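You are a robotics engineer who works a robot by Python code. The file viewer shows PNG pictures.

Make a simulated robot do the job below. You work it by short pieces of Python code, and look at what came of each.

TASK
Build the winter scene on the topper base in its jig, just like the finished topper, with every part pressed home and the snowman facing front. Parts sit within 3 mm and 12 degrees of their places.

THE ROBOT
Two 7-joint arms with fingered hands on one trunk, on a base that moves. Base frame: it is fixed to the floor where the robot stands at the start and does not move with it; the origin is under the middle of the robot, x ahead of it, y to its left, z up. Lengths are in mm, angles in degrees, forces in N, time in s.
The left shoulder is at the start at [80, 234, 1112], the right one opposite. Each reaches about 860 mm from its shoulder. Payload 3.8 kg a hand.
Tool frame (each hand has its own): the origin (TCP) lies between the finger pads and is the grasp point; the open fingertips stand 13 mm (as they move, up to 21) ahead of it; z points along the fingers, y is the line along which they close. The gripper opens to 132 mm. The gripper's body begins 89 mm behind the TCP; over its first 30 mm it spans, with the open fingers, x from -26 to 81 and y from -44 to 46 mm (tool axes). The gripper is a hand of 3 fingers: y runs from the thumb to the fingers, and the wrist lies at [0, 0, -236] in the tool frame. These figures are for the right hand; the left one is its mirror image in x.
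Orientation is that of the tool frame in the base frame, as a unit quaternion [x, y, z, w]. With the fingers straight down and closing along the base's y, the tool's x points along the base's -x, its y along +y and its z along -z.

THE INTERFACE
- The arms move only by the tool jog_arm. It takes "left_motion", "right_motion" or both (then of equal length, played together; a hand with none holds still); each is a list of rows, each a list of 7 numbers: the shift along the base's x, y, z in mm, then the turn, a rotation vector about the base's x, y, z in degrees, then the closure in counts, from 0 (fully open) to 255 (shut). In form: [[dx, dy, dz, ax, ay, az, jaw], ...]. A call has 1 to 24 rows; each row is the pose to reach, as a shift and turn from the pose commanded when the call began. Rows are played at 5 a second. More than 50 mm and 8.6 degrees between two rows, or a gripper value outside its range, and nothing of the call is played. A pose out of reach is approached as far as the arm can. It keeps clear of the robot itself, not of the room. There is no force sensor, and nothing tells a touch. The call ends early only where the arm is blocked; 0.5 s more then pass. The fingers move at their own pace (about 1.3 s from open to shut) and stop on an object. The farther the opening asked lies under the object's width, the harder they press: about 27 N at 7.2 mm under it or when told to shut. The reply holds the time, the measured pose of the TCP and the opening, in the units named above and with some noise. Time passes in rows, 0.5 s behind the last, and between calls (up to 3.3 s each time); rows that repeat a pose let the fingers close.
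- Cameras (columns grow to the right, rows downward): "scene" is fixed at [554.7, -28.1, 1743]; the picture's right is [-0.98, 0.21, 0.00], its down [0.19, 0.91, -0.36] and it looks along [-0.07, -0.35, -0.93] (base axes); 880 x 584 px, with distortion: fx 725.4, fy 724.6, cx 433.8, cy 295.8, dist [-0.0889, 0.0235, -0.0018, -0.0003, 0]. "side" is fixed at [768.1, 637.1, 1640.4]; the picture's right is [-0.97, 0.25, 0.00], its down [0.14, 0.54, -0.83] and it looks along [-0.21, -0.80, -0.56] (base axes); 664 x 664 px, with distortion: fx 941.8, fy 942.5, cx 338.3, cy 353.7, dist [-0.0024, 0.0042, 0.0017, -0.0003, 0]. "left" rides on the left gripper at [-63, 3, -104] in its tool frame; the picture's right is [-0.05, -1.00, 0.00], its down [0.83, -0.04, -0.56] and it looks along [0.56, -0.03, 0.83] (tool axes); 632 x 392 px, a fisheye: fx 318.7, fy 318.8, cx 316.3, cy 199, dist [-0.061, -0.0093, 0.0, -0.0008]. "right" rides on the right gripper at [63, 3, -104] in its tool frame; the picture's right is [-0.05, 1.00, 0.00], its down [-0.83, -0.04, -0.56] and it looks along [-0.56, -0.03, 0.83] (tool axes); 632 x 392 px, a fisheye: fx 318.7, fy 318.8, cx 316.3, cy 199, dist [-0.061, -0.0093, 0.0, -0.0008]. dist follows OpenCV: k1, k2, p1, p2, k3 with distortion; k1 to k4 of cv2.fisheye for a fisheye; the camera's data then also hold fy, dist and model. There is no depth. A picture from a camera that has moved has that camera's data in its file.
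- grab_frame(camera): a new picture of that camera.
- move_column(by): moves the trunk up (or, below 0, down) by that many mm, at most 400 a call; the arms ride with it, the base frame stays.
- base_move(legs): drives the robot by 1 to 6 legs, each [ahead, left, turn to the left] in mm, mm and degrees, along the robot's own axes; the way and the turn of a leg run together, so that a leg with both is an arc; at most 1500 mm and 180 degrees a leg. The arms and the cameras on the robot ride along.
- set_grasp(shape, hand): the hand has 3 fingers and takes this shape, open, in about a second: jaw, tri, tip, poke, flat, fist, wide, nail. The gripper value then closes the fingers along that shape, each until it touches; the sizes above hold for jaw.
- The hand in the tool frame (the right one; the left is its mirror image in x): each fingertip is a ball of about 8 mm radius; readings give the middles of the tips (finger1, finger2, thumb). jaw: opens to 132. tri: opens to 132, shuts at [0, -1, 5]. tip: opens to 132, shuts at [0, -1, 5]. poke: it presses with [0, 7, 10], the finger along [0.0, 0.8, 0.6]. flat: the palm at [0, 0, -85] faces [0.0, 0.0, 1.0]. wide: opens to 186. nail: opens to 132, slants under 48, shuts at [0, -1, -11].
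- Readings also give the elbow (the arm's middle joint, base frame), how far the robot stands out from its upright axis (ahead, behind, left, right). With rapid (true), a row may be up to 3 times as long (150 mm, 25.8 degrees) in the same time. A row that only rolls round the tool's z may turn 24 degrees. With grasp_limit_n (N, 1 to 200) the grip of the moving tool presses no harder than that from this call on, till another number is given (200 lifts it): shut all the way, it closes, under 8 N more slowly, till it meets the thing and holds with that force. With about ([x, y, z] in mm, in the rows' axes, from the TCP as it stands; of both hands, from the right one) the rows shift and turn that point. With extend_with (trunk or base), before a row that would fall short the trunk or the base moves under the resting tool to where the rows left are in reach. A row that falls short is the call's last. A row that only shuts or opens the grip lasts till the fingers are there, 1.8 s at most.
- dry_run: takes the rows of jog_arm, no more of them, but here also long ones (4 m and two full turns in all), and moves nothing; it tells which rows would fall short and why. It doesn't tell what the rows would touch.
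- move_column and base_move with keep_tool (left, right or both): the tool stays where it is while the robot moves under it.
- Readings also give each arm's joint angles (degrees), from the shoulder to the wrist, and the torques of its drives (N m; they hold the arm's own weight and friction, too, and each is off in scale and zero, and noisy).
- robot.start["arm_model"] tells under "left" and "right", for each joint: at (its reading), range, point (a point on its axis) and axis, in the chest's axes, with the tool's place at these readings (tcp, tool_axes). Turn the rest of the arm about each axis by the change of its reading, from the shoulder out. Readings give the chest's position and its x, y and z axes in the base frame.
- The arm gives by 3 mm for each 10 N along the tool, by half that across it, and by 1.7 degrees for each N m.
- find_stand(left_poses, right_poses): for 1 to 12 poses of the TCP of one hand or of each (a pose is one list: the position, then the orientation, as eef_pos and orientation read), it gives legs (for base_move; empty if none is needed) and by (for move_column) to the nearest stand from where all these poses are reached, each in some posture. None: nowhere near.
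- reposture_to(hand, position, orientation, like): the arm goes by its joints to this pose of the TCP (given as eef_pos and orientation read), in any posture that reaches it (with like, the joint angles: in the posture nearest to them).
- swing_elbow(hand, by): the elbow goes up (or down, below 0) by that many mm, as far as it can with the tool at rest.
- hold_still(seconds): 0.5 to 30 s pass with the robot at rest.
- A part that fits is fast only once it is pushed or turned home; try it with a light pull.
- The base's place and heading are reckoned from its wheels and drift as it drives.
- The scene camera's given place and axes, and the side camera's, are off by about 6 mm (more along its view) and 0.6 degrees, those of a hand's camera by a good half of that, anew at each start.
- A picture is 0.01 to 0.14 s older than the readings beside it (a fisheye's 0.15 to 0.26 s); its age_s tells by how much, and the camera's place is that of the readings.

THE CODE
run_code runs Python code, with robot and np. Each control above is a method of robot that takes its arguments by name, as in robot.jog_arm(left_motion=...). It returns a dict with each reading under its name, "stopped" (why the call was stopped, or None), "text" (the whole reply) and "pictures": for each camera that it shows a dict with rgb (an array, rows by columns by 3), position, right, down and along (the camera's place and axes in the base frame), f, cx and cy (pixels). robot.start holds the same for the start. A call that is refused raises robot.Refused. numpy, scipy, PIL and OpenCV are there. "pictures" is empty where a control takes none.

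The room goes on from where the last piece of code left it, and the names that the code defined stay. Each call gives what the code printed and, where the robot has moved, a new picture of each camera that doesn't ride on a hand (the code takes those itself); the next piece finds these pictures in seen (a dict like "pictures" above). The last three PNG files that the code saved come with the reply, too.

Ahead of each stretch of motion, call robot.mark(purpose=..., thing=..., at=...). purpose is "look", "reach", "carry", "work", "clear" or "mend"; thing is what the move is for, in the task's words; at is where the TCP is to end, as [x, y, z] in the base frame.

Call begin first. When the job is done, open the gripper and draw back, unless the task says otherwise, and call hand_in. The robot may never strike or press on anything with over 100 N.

Request:
begin()

```text
The code runs in /workdir/runs/start0.
time_s: 0.0
left_eef_pos: [437.7, -23.9, 1036.2]
left_orientation: [0.0, 1.0, -0.001, 0.001]
left_opening: 132.1
left_shape: jaw
left_fingertips: [[-12.0, 74.3, 4.8], [12.4, 74.3, 5.2], [-0.1, -75.2, 4.5]]
left_joint angles: [119.2, 34.7, -56.5, 93.0, -79.6, 109.0, -2.5]
left_joint torques: [15.66, 4.1, 5.66, -0.47, -0.18, -0.05, -0.28]
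left_elbow: [399.7, 255.7, 1170.7]
right_eef_pos: [395.7, -434.5, 1077.3]
right_orientation: [0.0, 1.0, 0.0, -0.001]
right_opening: 131.7
right_shape: jaw
right_fingertips: [[12.0, 73.5, 4.6], [-12.7, 73.8, 5.5], [-0.2, -75.4, 4.5]]
right_joint angles: [126.1, 10.7, 77.8, 105.2, 72.2, 115.2, -4.9]
right_joint torques: [14.6, 1.93, -5.16, -0.05, 0.04, 0.05, -0.1]
right_elbow: [389.4, -166.3, 1178.9]
trunk travel left (down, up): [-400.0, 82.0]
robot x, y, heading: [-3.1, -0.6, -0.1]
stands out: [526.0, 280.0, 319.0, 521.0]
chest position: [33.6, 0.2, 1100.3]
chest axes: [[0.9148, 0.0, -0.4039], [0.0, 1.0, 0.0], [0.4039, 0.0, 0.9148]]
at 0 s; pictures: scene, side
```

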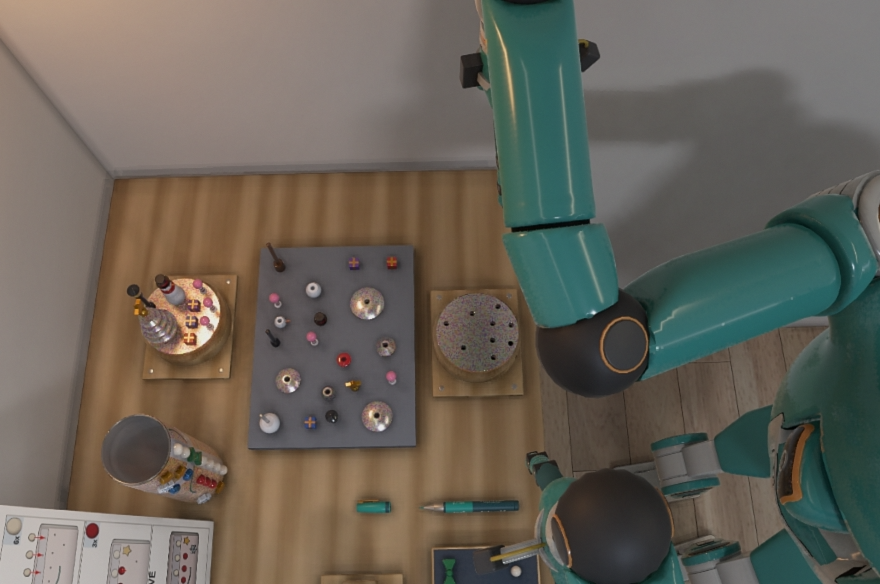

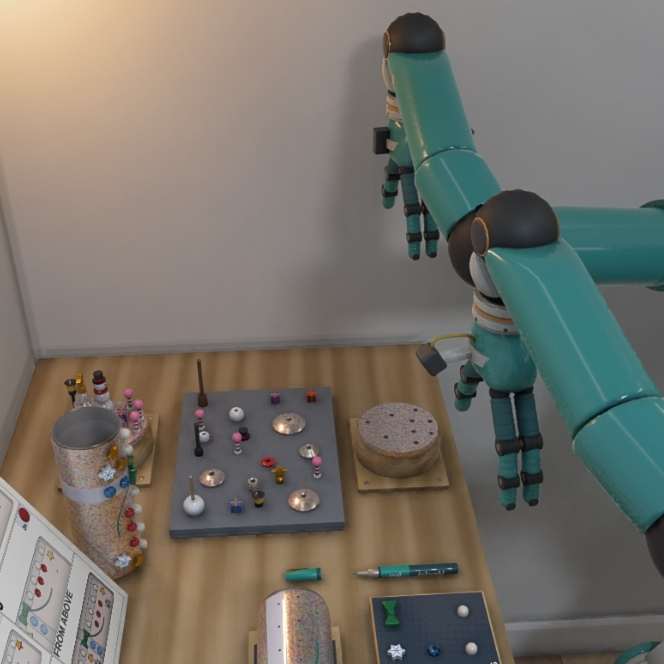

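```python
import numpy as np, cv2
from PIL import Image
print(robot.start.keys())
P=robot.start['pictures']
for k,v in P.items():
    print(k,{a:(b if a!='rgb' else b.shape) for a,b in v.items()})
def crop(im,x0,y0,x1,y1,s,name):
    c=im[y0:y1,x0:x1]
    c=cv2.resize(c,None,fx=s,fy=s,interpolation=cv2.INTER_CUBIC)
    Image.fromarray(c).save(name)
crop(P['scene']['rgb'],240,230,430,460,5,'a.png')
crop(P['scene']['rgb'],115,255,250,390,7,'b.png')
crop(P['side']['rgb'],40,340,460,550,3,'c.png')
print(robot.start['arm_model'])
```

```text
dict_keys(['stopped', 'text', 'time_s', 'left_eef_pos', 'left_orientation', 'left_opening', 'left_shape', 'left_fingertips', 'left_joint angles', 'left_joint torques', 'left_elbow', 'right_eef_pos', 'right_orientation', 'right_opening', 'right_shape', 'right_fingertips', 'right_joint angles', 'right_joint torques', 'right_elbow', 'trunk travel left (down, up)', 'robot x, y, heading', 'stands out', 'chest position', 'chest axes', 'pictures', 'arm_model'])
scene {'position': array([ 554.7,  -28.1, 1743. ]), 'right': array([-0.9782,  0.2076,  0.    ]), 'down': array([ 0.1939,  0.9135, -0.3578]), 'along': array([-0.0743, -0.35  , -0.9338]), 'f': 725.4, 'cx': 433.8, 'cy': 295.8, 'fy': 724.6, 'dist': array([-0.0889,  0.0235, -0.0018, -0.0003,  0.    ]), 'model': 'radial', 'age_s': 0.078, 'rgb': (584, 880, 3)}
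right {'position': array([ 332.9, -430.9, 1181.9]), 'right': array([ 5.070e-02,  9.987e-01, -7.000e-04]), 'down': array([ 0.8302, -0.0417,  0.5559]), 'along': array([ 0.5551, -0.0287, -0.8312]), 'f': 318.7, 'cx': 316.3, 'cy': 199.0, 'fy': 318.8, 'dist': array([-0.061 , -0.0093,  0.    , -0.0008]), 'model': 'fisheye', 'age_s': 0.163, 'rgb': (392, 632, 3)}
left {'position': array([ 502.5,  -19.7, 1140.3]), 'right': array([ 5.030e-02, -9.987e-01, -1.000e-04]), 'down': array([-0.8303, -0.0419,  0.5558]), 'along': array([-0.5551, -0.0278, -0.8313]), 'f': 318.7, 'cx': 316.3, 'cy': 199.0, 'fy': 318.8, 'dist': array([-0.061 , -0.0093,  0.    , -0.0008]), 'model': 'fisheye', 'age_s': 0.174, 'rgb': (392, 632, 3)}
side {'position': array([ 768.1,  637.1, 1640.4]), 'right': array([-0.9682,  0.2503,  0.    ]), 'down': array([ 0.1407,  0.5444, -0.827 ]), 'along': array([-0.207 , -0.8006, -0.5623]), 'f': 941.8, 'cx': 338.3, 'cy': 353.7, 'fy': 942.5, 'dist': array([-0.0024,  0.0042,  0.0017, -0.0003,  0.    ]), 'model': 'radial', 'age_s': 0.092, 'rgb': (664, 664, 3)}
{'left': {'at': [119.24, 34.7, -56.47, 92.95, -79.64, 109.01, -2.47], 'range': [[-66.0, 170.0], [-23.0, 147.0], [-147.0, 147.0], [2.0, 144.0], [-164.0, 164.0], [-115.0, 115.0], [-172.0, 172.0]], 'point': [[20.0, 173.9, 0.0], [37.8, 233.9, 29.0], [118.3, 248.4, 80.7], [304.6, 254.5, 211.3], [320.1, 167.5, 257.6], [301.2, -23.6, 321.2], [323.3, -23.6, 270.9]], 'axis': [[0.0, -0.9553, -0.2955], [-0.4885, -0.2579, 0.8336], [-0.8321, -0.1497, -0.534], [0.5523, -0.3123, -0.773], [0.0938, 0.9446, -0.3146], [0.9142, 0.0434, 0.4029], [-0.4033, 0.0, 0.9151]], 'slides': [False, False, False, False, False, False, False], 'tcp': [396.5, -23.6, 105.0], 'tool_axes': [[-0.9151, -0.0003, -0.4033], [-0.0003, 1.0, -0.0001], [0.4033, 0.0, -0.9151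]]}, 'right': {'at': [126.06, 10.68, 77.82, 105.16, 72.23, 115.16, -4.95], 'range': [[-66.0, 170.0], [-23.0, 147.0], [-147.0, 147.0], [2.0, 144.0], [-164.0, 164.0], [-115.0, 115.0], [-172.0, 172.0]], 'point': [[20.0, -173.9, 0.0], [36.5, -233.3, 31.0], [114.2, -206.2, 81.8], [294.4, -168.1, 215.5], [293.9, -252.6, 268.4], [244.6, -435.1, 340.7], [266.8, -435.1, 290.4]], 'axis': [[0.0, -0.9553, 0.2955], [0.5887, -0.2389, -0.7723], [0.8032, 0.2811, 0.5253], [0.5948, -0.4296, -0.6795], [-0.2435, -0.9018, 0.357], [0.9111, -0.0865, 0.403], [0.4046, 0.0002, -0.9145]], 'slides': [False, False, False, False, False, False, False], 'tcp': [340.2, -435.1, 124.5], 'tool_axes': [[-0.9145, 0.0003, -0.4046], [0.0002, 1.0, 0.0003], [0.4046, 0.0002, -0.9145]]}}
at 0 s; pictures: a.png, b.png, c.png
```

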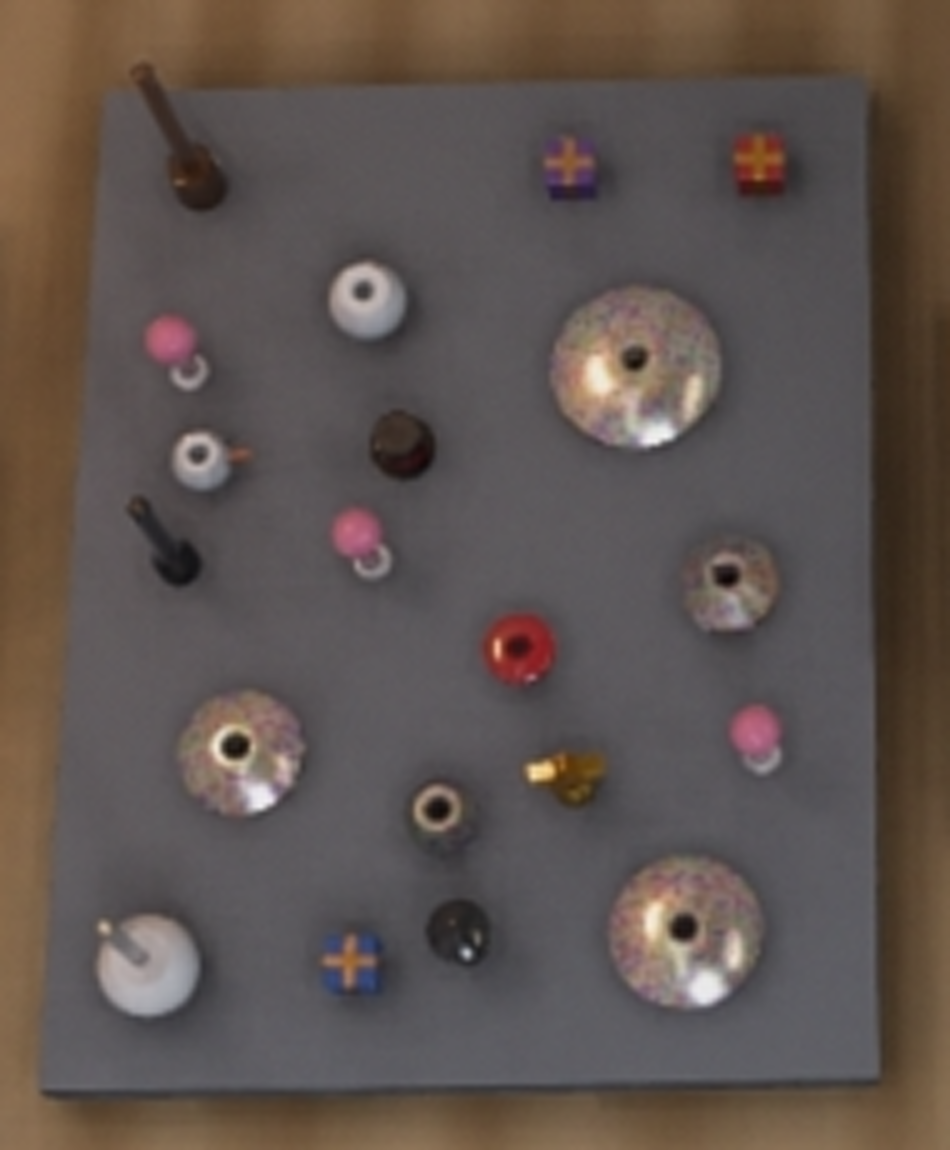

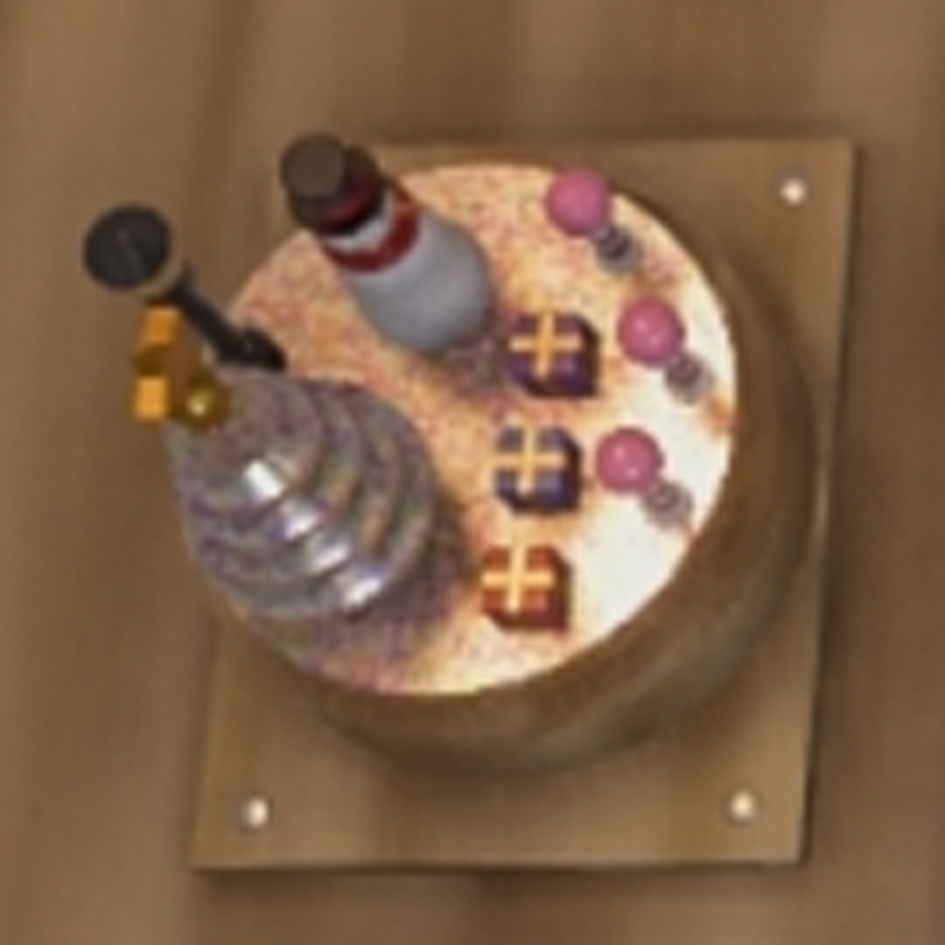

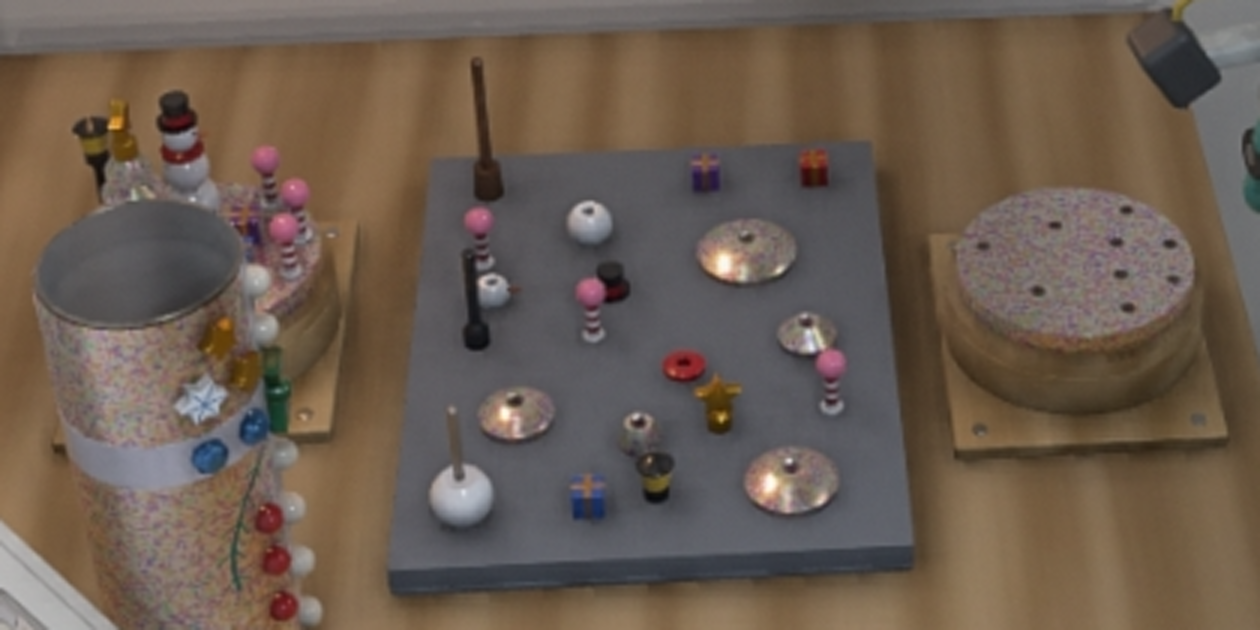

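```python
def grab(cam,n=1):
    ims=[]
    for i in range(n):
        r=robot.grab_frame(camera=cam)
        p=r['pictures'][cam]
        ims.append(p['rgb'].astype(np.float32))
    p=dict(p); p['rgb']=np.clip(np.mean(ims,0),0,255).astype(np.uint8); p['all']=ims
    p['reading']={k:v for k,v in r.items() if k!='pictures'}
    return p
S0=grab('scene',8); D0=grab('side',8)
print(S0['reading'])
print(np.std(S0['all'],0).mean(),np.std(D0['all'],0).mean())
L0=grab('left',2);R0=grab('right',2)
Image.fromarray(cv2.resize(np.vstack([L0['rgb'],R0['rgb']]),None,fx=1.6,fy=1.6,interpolation=cv2.INTER_CUBIC)).save('a.png')
crop(S0['rgb'],420,275,535,405,8,'b.png')
crop(D0['rgb'],50,355,170,475,8,'c.png')
```

```text
{'stopped': None, 'text': 'taken', 'taken': ''}
0.6907 0.6905828
at 0 s; pictures: a.png, b.png, c.png
```

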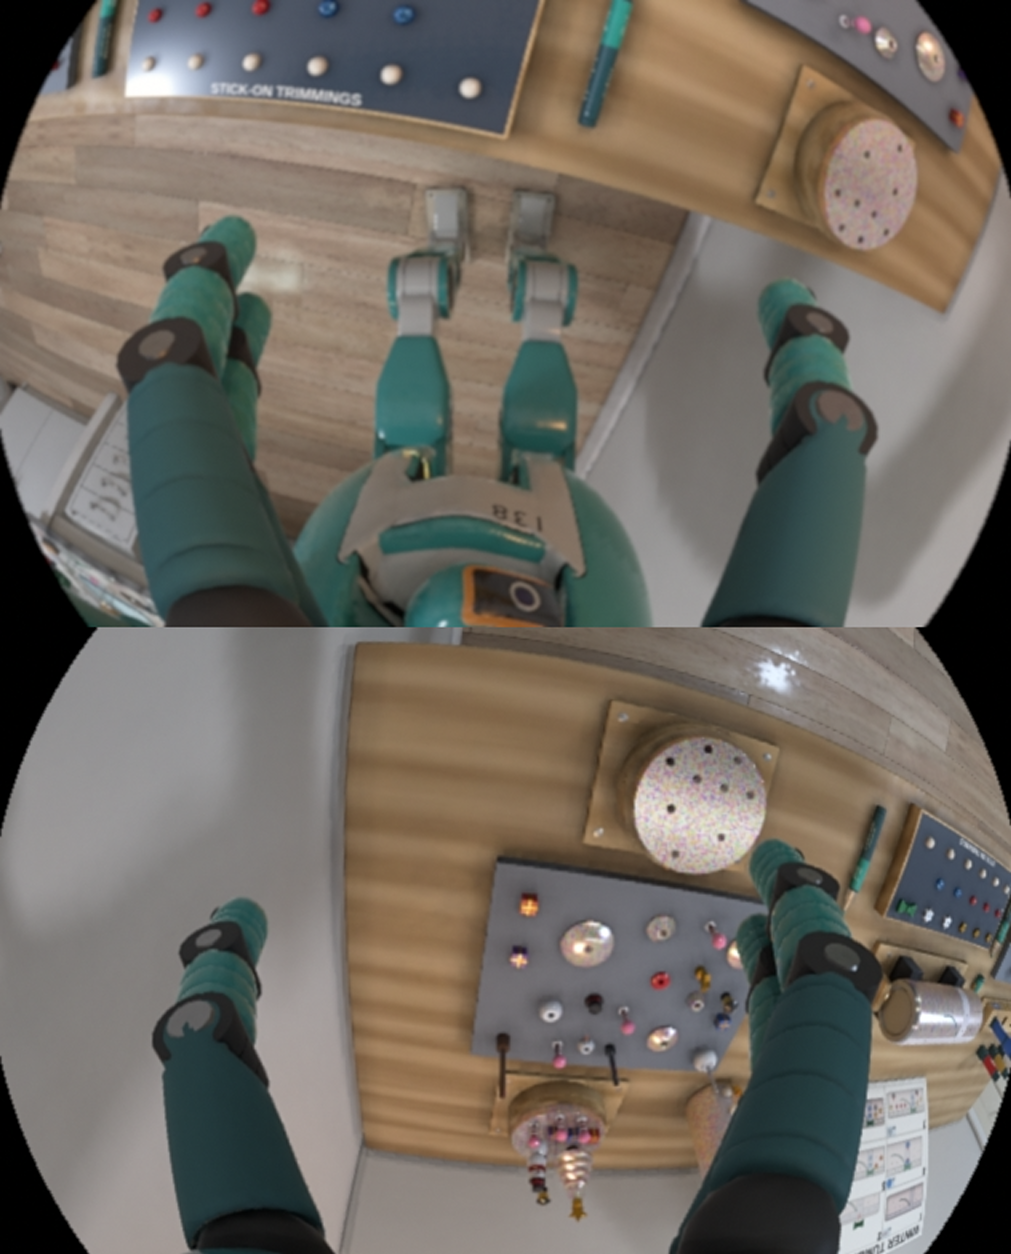

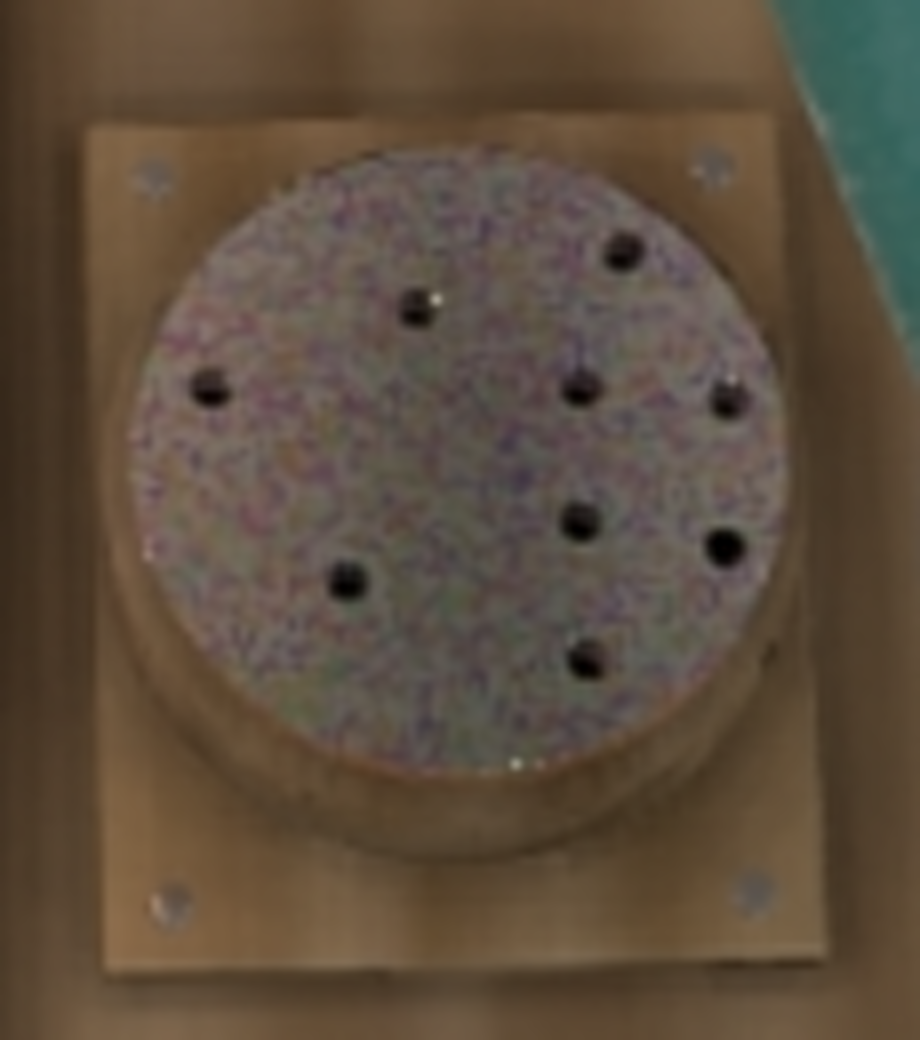

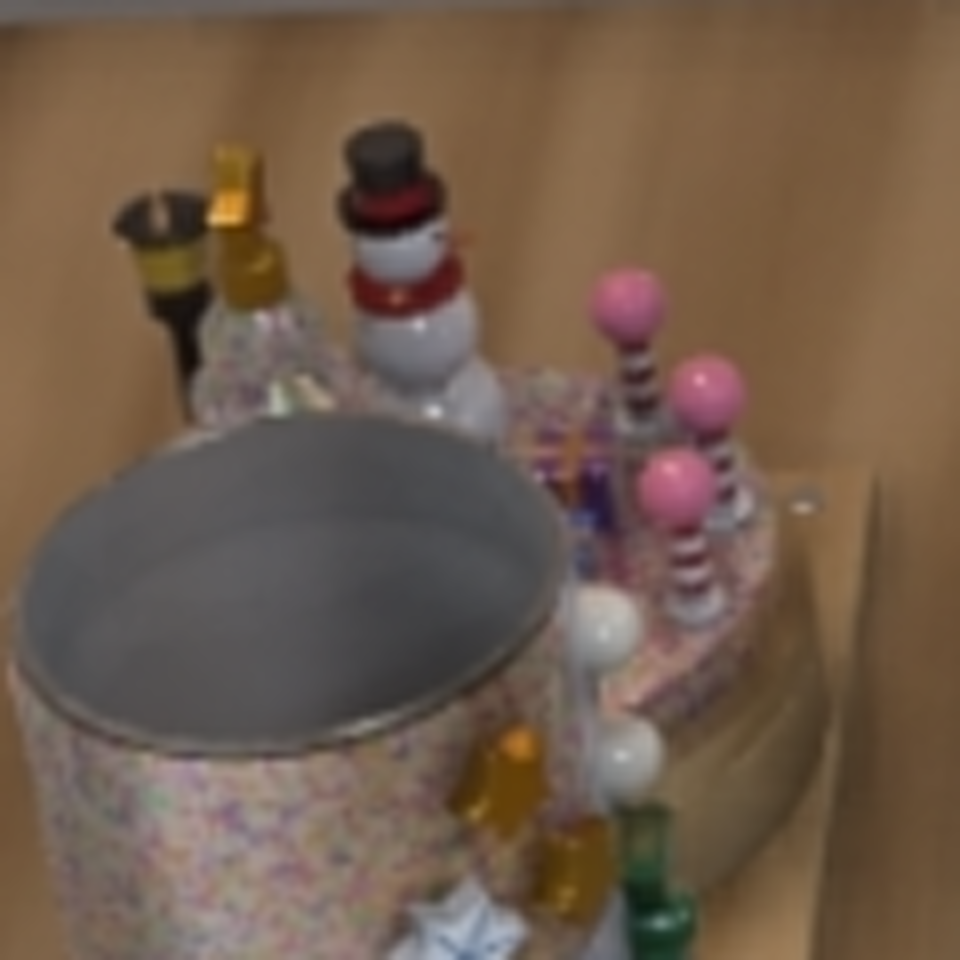

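```python
from scipy.spatial.transform import Rotation as Rot
from scipy.optimize import least_squares
def camR(p):
    R=np.array([p['right'],p['down'],p['along']],float)
    u,s,vt=np.linalg.svd(R); return u@vt
def proj(p,X):
    X=np.atleast_2d(np.array(X,float))
    Xc=(X-p['position'])@camR(p).T
    d=p['dist']
    if p['model']=='fisheye':
        r=np.hypot(Xc[:,0],Xc[:,1]); th=np.arctan2(r,Xc[:,2])
        td=th*(1+d[0]*th**2+d[1]*th**4+d[2]*th**6+d[3]*th**8)
        x=Xc[:,0]/np.maximum(r,1e-9)*td; y=Xc[:,1]/np.maximum(r,1e-9)*td
    else:
        a=Xc[:,0]/Xc[:,2]; b=Xc[:,1]/Xc[:,2]; r2=a*a+b*b
        k=1+d[0]*r2+d[1]*r2**2+d[4]*r2**3
        x=a*k+2*d[2]*a*b+d[3]*(r2+2*a*a); y=b*k+d[2]*(r2+2*b*b)+2*d[3]*a*b
    return np.stack([p['f']*x+p['cx'],p['fy']*y+p['cy']],1)
def rays(p,uv):
    uv=np.atleast_2d(np.array(uv,float))
    x=(uv[:,0]-p['cx'])/p['f']; y=(uv[:,1]-p['cy'])/p['fy']; d=p['dist']
    if p['model']=='fisheye':
        td=np.hypot(x,y); th=td.copy()
        for i in range(20):
            th=td/(1+d[0]*th**2+d[1]*th**4+d[2]*th**6+d[3]*th**8)
        s=np.sin(th)/np.maximum(td,1e-9)
        v=np.stack([x*s,y*s,np.cos(th)],1)
    else:
        a,b=x.copy(),y.copy()
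        for i in range(20):
            r2=a*a+b*b;k=1+d[0]*r2+d[1]*r2**2+d[4]*r2**3
            a=(x-2*d[2]*a*b-d[3]*(r2+2*a*a))/k; b=(y-d[2]*(r2+2*b*b)-2*d[3]*a*b)/k
        v=np.stack([a,b,np.ones_like(a)],1); v/=np.linalg.norm(v,axis=1)[:,None]
    return v@camR(p)
def onz(p,uv,z):
    r=rays(p,uv); t=(z-p['position'][2])/r[:,2]
    return p['position']+r*t[:,None]
def tri(obs):
    A=np.zeros((3,3));b=np.zeros(3)
    for p,uv in obs:
        r=rays(p,uv)[0];M=np.eye(3)-np.outer(r,r);A+=M;b+=M@p['position']
    X=np.linalg.solve(A,b)
    return X,[np.round(proj(p,X)[0]-uv,1) for p,uv in obs]
def zoom(p,x0,y0,x1,y1,s,name=None,pts=None,grid=10,gain=1.0):
    im=p['rgb'] if isinstance(p,dict) else p
    M=np.array([[s,0,-x0*s],[0,s,-y0*s]],float)  # pixel (u,v) -> ((u-x0)*s,(v-y0)*s)
    c=cv2.warpAffine(im,M,(int((x1-x0)*s),int((y1-y0)*s)),flags=cv2.INTER_CUBIC)
    if gain!=1: c=np.clip(255*(c/255.)**(1/gain),0,255).astype(np.uint8)
    if grid:
        for u in range(int(np.ceil(x0/grid))*grid,int(x1),grid):
            cv2.line(c,(int((u-x0)*s),0),(int((u-x0)*s),8),(255,255,0),1); cv2.putText(c,str(u),(int((u-x0)*s)+2,20),0,0.4,(255,255,0),1)
        for v in range(int(np.ceil(y0/grid))*grid,int(y1),grid):
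            cv2.line(c,(0,int((v-y0)*s)),(8,int((v-y0)*s)),(255,255,0),1); cv2.putText(c,str(v),(10,int((v-y0)*s)+4),0,0.4,(255,255,0),1)
    if pts is not None:
        for u,v in np.atleast_2d(pts):
            cv2.drawMarker(c,(int(round((u-x0)*s)),int(round((v-y0)*s))),(0,255,0),cv2.MARKER_CROSS,9,1)
    if name: Image.fromarray(c).save(name)
    return c
R0=grab('right',10);L0=grab('left',10)
zoom(R0,300,270,400,380,9,'a.png')
zoom(R0,290,130,480,300,6,'b.png')
zoom(R0,360,40,495,165,8,'c.png')
print(R0['position'],R0['along'],L0['position'])
```

```text
[ 332.9 -430.9 1181.9] [ 0.5551 -0.0287 -0.8312] [ 502.5  -19.7 1140.3]
at 0 s; pictures: a.png, b.png, c.png
```

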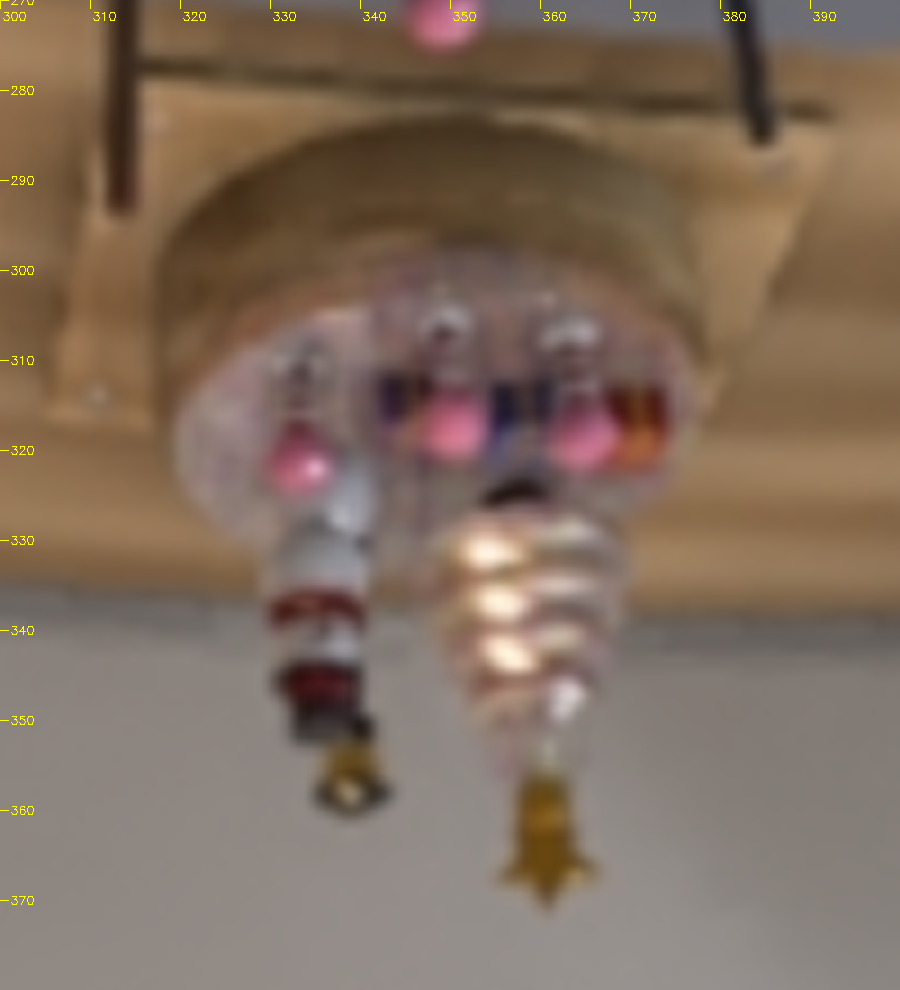

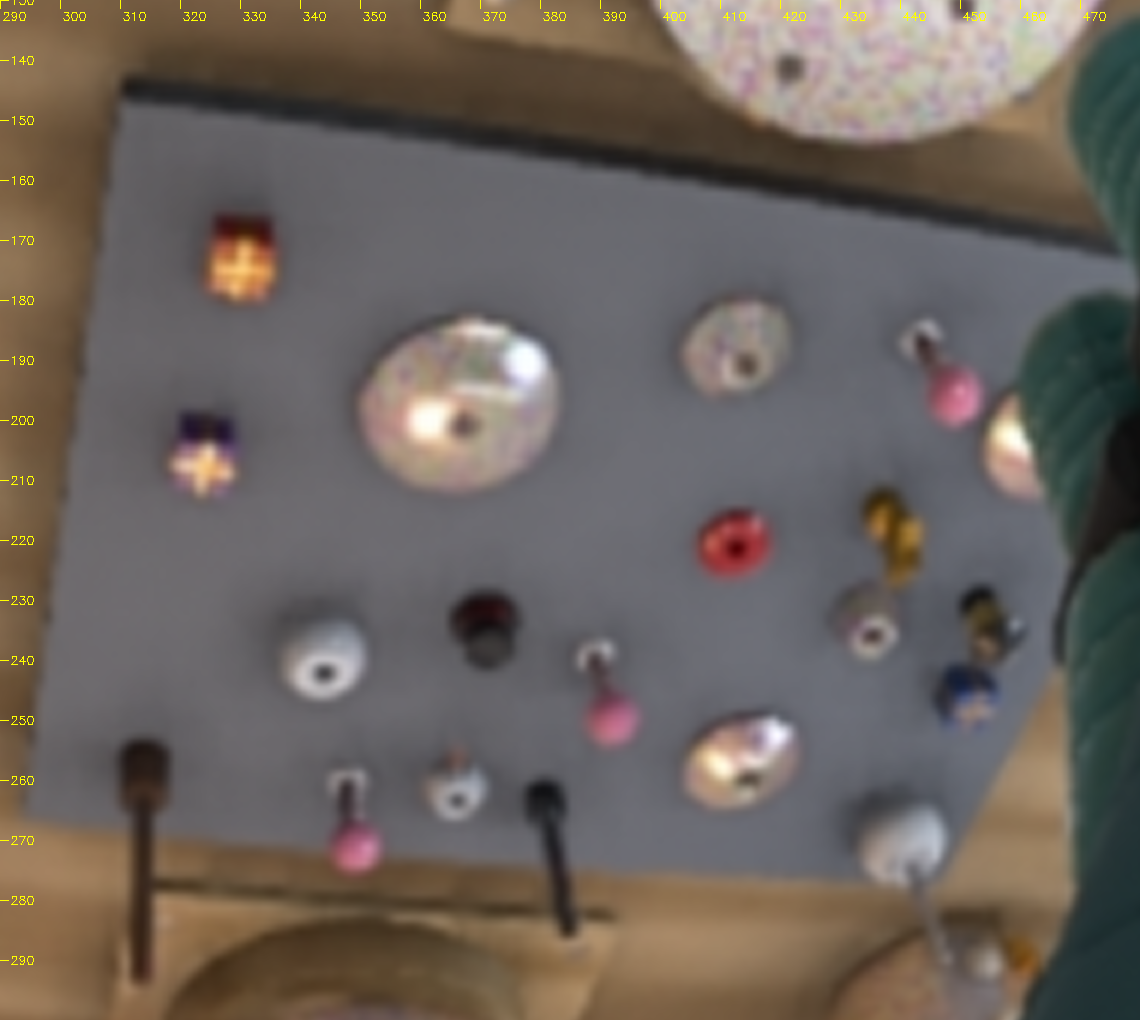

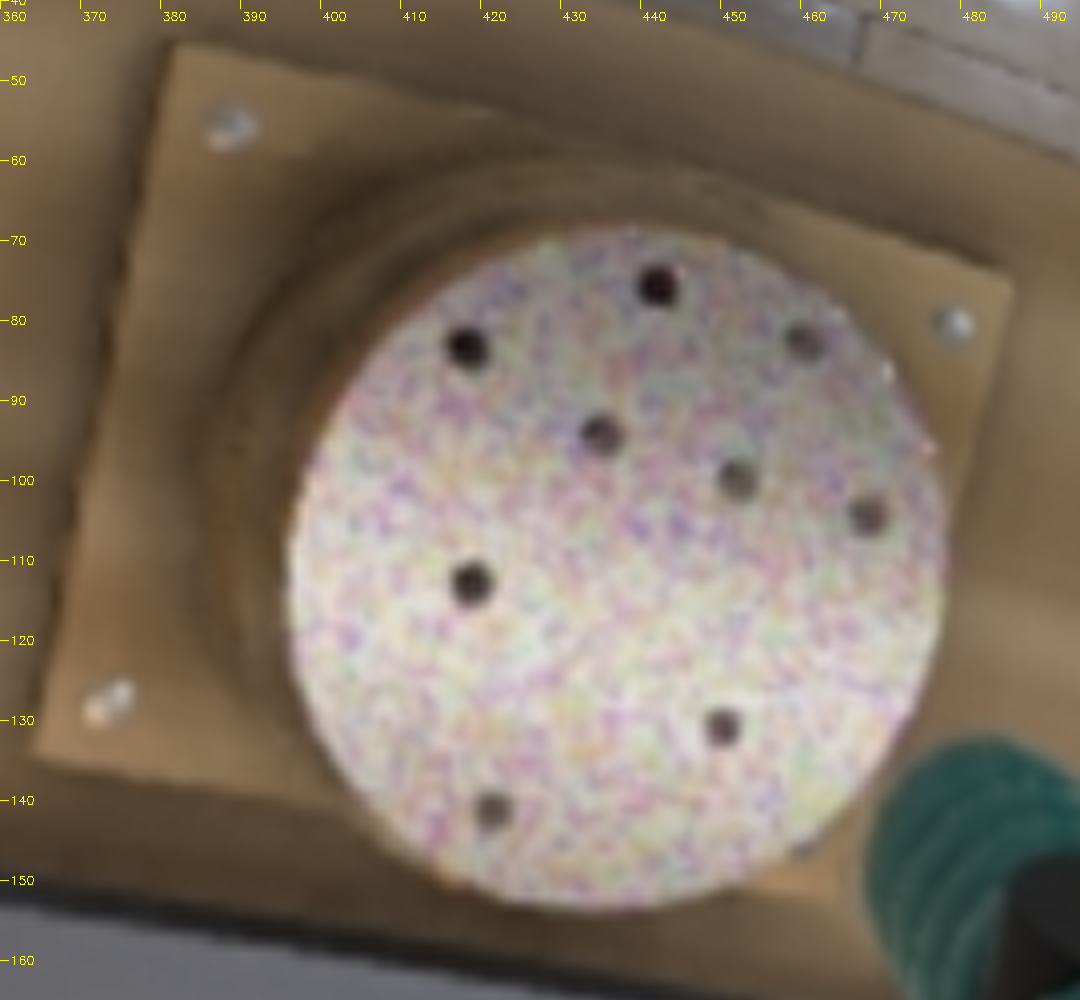

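```python
zoom(S0,245,235,425,455,5.5,'a.png')
zoom(D0,165,350,350,545,6,'b.png')
c1=zoom(D0,345,395,455,500,6);c2=zoom(L0,465,35,605,165,5)
h=max(c1.shape[0],c2.shape[0]);c=np.zeros((h,c1.shape[1]+c2.shape[1],3),np.uint8);c[:c1.shape[0],:c1.shape[1]]=c1;c[:c2.shape[0],c1.shape[1]:]=c2
Image.fromarray(c).save('c.png')
```

```text
at 0 s; pictures: a.png, b.png, c.png
```

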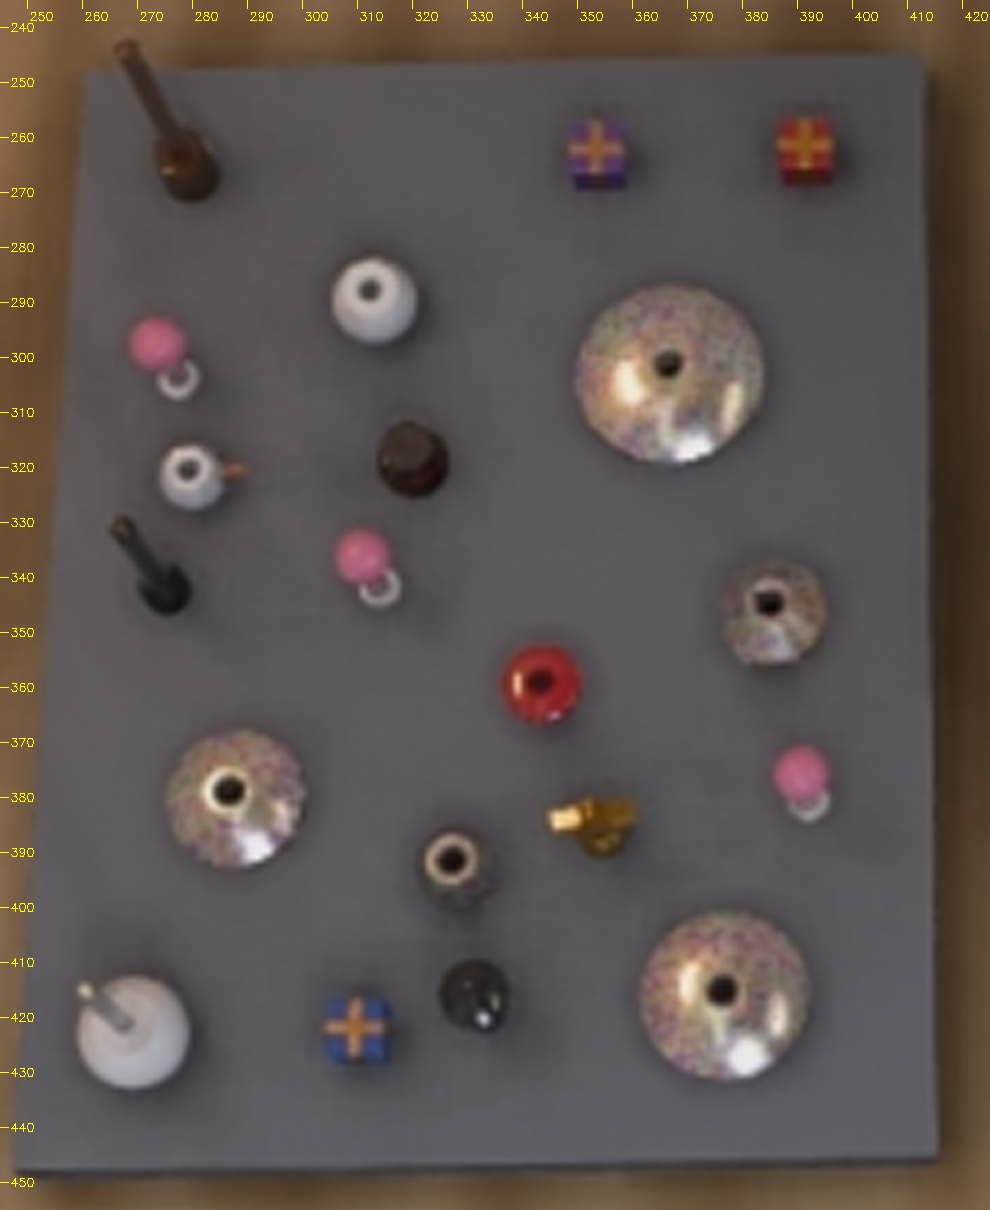

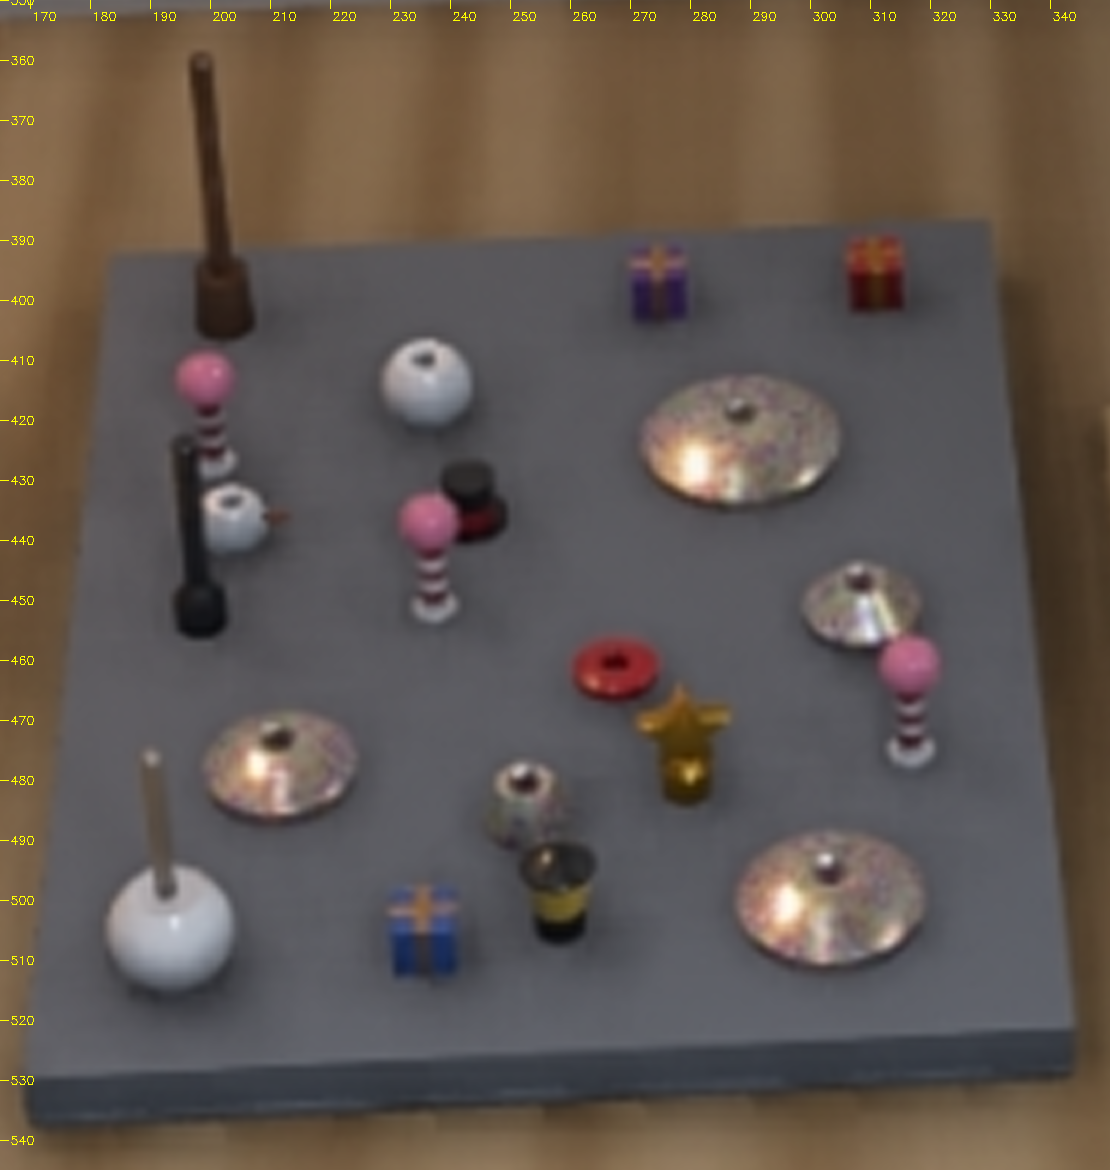

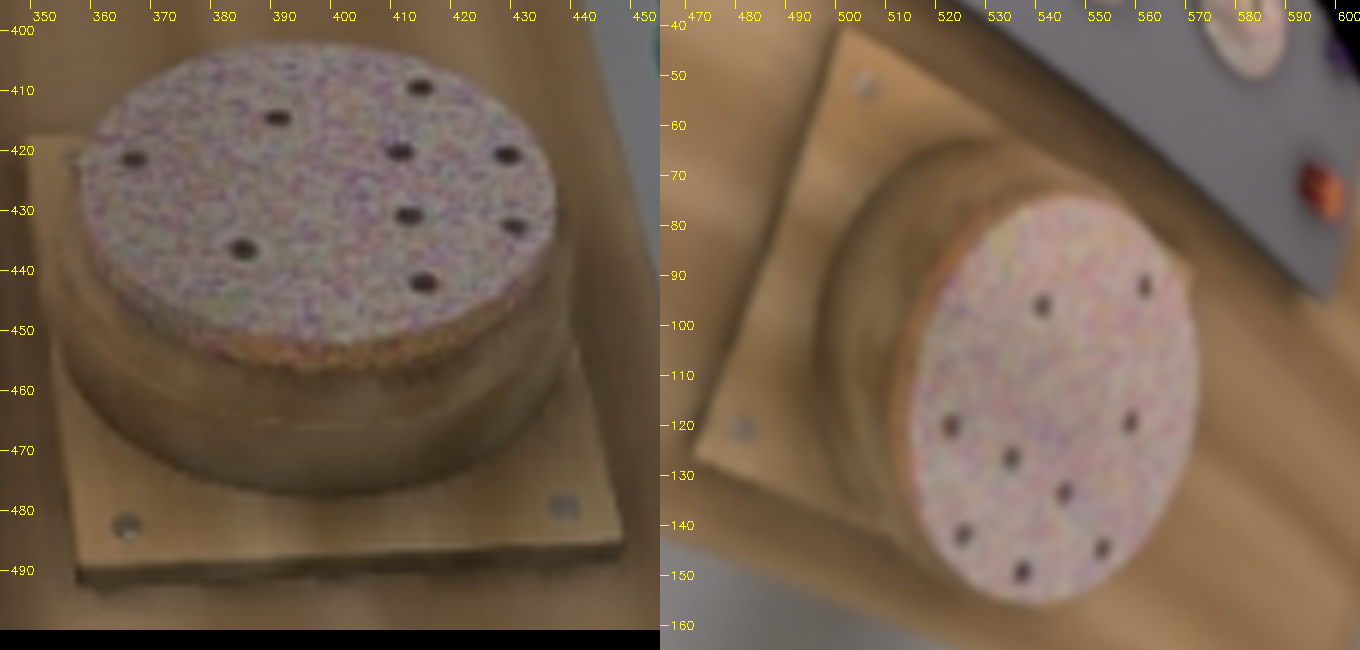

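```python
def Z(d,x0,y0,s,off=0,ox=0): return {k:np.array([x0+(v[0]-ox)/s+off,y0+v[1]/s+off]) for k,v in d.items()}
oS=Z(dict(purple=(596,149),red=(804,145),blue=(355,1028),mid=(370,290),head=(188,470),T1=(668,364),T4=(769,602),scarf=(541,682),T3=(230,791),T5=(452,860),T2=(722,990),lA=(158,344),lB=(363,556),lC=(802,772),trunk=(126,50),post=(122,526),sdow=(85,991),sball=(133,1032),hat=(407,446),c1=(88,68),c2=(925,57),c3=(938,1158),c4=(15,1168)),245,235,5.5)
oD=Z(dict(purple=(658,263),red=(875,254),blue=(423,908),mid=(424,359),head=(231,501),T1=(740,411),T4=(860,577),scarf=(615,662),T3=(277,738),T5=(524,780),T2=(826,865),lA=(206,379),lB=(428,521),lC=(910,665),trunk=(201,61),post=(184,444),sdow=(151,757),sball=(171,927),hat=(467,476),c1=(110,255),c2=(990,219),c3=(1075,1026),c4=(24,1080)),165,350,6)
oR=Z(dict(purple=(203,467),red=(241,268),blue=(968,705),mid=(324,672),head=(457,800),T1=(464,425),T4=(747,365),scarf=(736,548),T3=(749,779),T5=(872,635),lA=(356,848),lB=(612,719),lC=(955,396),trunk=(141,975),post=(569,930),sball=(903,843),hat=(487,648),c2=(120,101),c1=(22,818)),290,130,6)
oS.update(Z(dict(hlamp=(210,387),hsnow=(417,307),htree=(347,581),hg1=(581,387),hg2=(579,522),hg3=(587,659),hl1=(622,252),hl2=(729,399),hl3=(725,547)),420,275,8,off=0.5/8-0.5))
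oD.update(Z(dict(hlamp=(134,159),hsnow=(277,118),htree=(243,249),hg1=(400,152),hg2=(409,216),hg3=(423,283),hl1=(420,87),hl2=(507,155),hl3=(514,227)),345,395,6))
oR.update(Z(dict(hl1=(467,348),hl2=(657,286),hl3=(803,342),hg1=(601,435),hg2=(737,480),hg3=(867,516),hsnow=(471,584),htree=(722,727),hlamp=(493,810)),360,40,8))
oL=Z(dict(hlamp=(1145,286),htree=(1042,305),hsnow=(1130,422),hg3=(951,426),hg2=(1011,458),hg1=(1065,492),hl3=(963,534),hl2=(1022,572),hl1=(1102,548)),465,35,5,ox=660)
def adj(p,d):
    q=dict(p); R=camR(p)@Rot.from_rotvec(np.radians(d[3:6])).as_matrix().T
    q['position']=np.array(p['position'])+d[:3]; q['right'],q['down'],q['along']=R
    return q
cams=[S0,D0,R0,L0];obs=[oS,oD,oR,oL];sig=[(6,.6),(6,.6),(3,.35),(3,.35)]
names=list(oS)
X0=np.array([tri([(c,o[n]) for c,o in zip(cams,obs) if n in o])[0] for n in names])
def res(x):
    r=[];X=x[24:].reshape(-1,3)
    for i,(c,o) in enumerate(zip(cams,obs)):
        d=x[6*i:6*i+6];q=adj(c,d)
        idx=[names.index(n) for n in o]
        r.append(((proj(q,X[idx])-np.array(list(o.values())))/0.3).ravel())
        r.append(d[:3]/sig[i][0]);r.append(d[3:]/sig[i][1])
    hz=X[[names.index(n) for n in names if n[0]=='h' and n not in('head','hat')],2]; r.append((hz-hz.mean())/0.1)
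    hz=X[[names.index(n) for n in ('c1','c2','c3','c4')],2]; r.append((hz-hz.mean())/0.1)
    return np.concatenate(r)
sol=least_squares(res,np.r_[np.zeros(24),X0.ravel()],loss='soft_l1')
print(sol.x[:24].reshape(4,6).round(2),np.sqrt(np.mean(sol.fun**2)))
PT=dict(zip(names,sol.x[24:].reshape(-1,3)))
for n in names: print(n,PT[n].round(1))
Sa,Da,Ra,La=[adj(c,sol.x[6*i:6*i+6]) for i,c in enumerate(cams)]
```

```text
[[-3.4   5.49 -1.7   0.07 -0.35  0.17]
 [ 0.57 -0.92  3.49  0.24 -0.08 -0.19]
 [ 0.16  0.03  1.26 -0.09  0.    0.06]
 [ 0.45 -0.84 -1.74  0.09 -0.03 -0.04]] 0.45848758506841153
purple [ 583.  -433.8  831.2]
red [ 532.  -423.9  831.3]
blue [ 674.2 -228.1  831.1]
mid [ 643.6 -406.6  834.6]
head [ 694.2 -370.6  831.3]
T1 [ 575.4 -374.5  829.9]
T4 [ 562.2 -309.3  830.3]
scarf [ 619.5 -302.8  823.8]
T3 [ 695.4 -289.5  830.2]
T5 [ 646.5 -262.7  830. ]
T2 [ 590.4 -219.1  832. ]
lA [ 694.9 -398.4  845.6]
lB [ 654.2 -335.3  845.3]
lC [ 562.3 -262.   845.1]
trunk [ 684.6 -453.   895. ]
post [ 705.  -345.1  870. ]
sdow [ 725.4 -237.1  877.2]
sball [ 725.3 -236.7  831.3]
hat [ 641.  -365.9  831.2]
c1 [ 707.7 -488.   818.4]
c2 [ 497.5 -447.6  818.4]
c3 [ 549.  -173.3  818.4]
c4 [ 759.1 -213.5  818.4]
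hlamp [ 479.2 -315.   851.2]
hsnow [ 443.6 -321.3  851.2]
htree [ 465.  -278.5  851.2]
hg1 [ 420.6 -302.7  851.2]
hg2 [ 426.  -280.4  851.2]
hg3 [ 430.2 -257.8  851.2]
hl1 [ 408.7 -323.8  851.2]
hl2 [ 397.7 -295.5  851.2]
hl3 [ 404.3 -271.3  851.1]
at 0 s; pictures: none, as the robot has not moved
```

```python
def mosaic(ims,name,ncol=None):
    ncol=ncol or len(ims); rows=[]
    for i in range(0,len(ims),ncol):
        r=ims[i:i+ncol];h=max(a.shape[0] for a in r)
        rows.append(np.hstack([np.pad(a,((0,h-a.shape[0]),(0,4),(0,0))) for a in r]))
    w=max(a.shape[1] for a in rows)
    Image.fromarray(np.vstack([np.pad(a,((0,4),(0,w-a.shape[1]),(0,0))) for a in rows])).save(name)
def zat(p,X,half,s,pts=None,gain=1.0,grid=10):
    u,v=np.round(proj(p,X)[0]).astype(int)
    return zoom(p,u-half,v-half,u+half,v+half,s,pts=None if pts is None else proj(p,pts),gain=gain,grid=grid)
mosaic([zat(Da,PT[n]-[0,0,6],20,10,gain=1.3) for n in('T1','T2','T3','T4','T5','scarf')],'a.png',3)
zoom(D0,440,280,580,520,4.5,'b.png',gain=1.3)
zoom(S0,120,270,245,385,9,'c.png',gain=1.2)
for nm,uv in dict(a=(500,168),b=(115,178),c=(540,440)).items(): print(nm,onz(Sa,uv,803))
for nm,uv in dict(c=(262,247),).items(): pass
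print(onz(Da,(165+24/6,350+1080/6),818.4), tri([(Da,(165+28/6,350+1125/6)),(Sa,(247.8,449.2))]))
```

```text
a [[ 345.42918133 -551.89235886  803.        ]]
b [[ 914.9735147  -658.37107691  803.        ]]
c [[ 389.98738609 -149.10334588  803.        ]]
[[ 759.16875887 -213.2352462   818.4       ]] (array([ 760.75005248, -213.38274944,  806.26010672]), [array([-1. , -0.2]), array([0.9, 0.1])])
at 0 s; pictures: a.png, b.png, c.png
```

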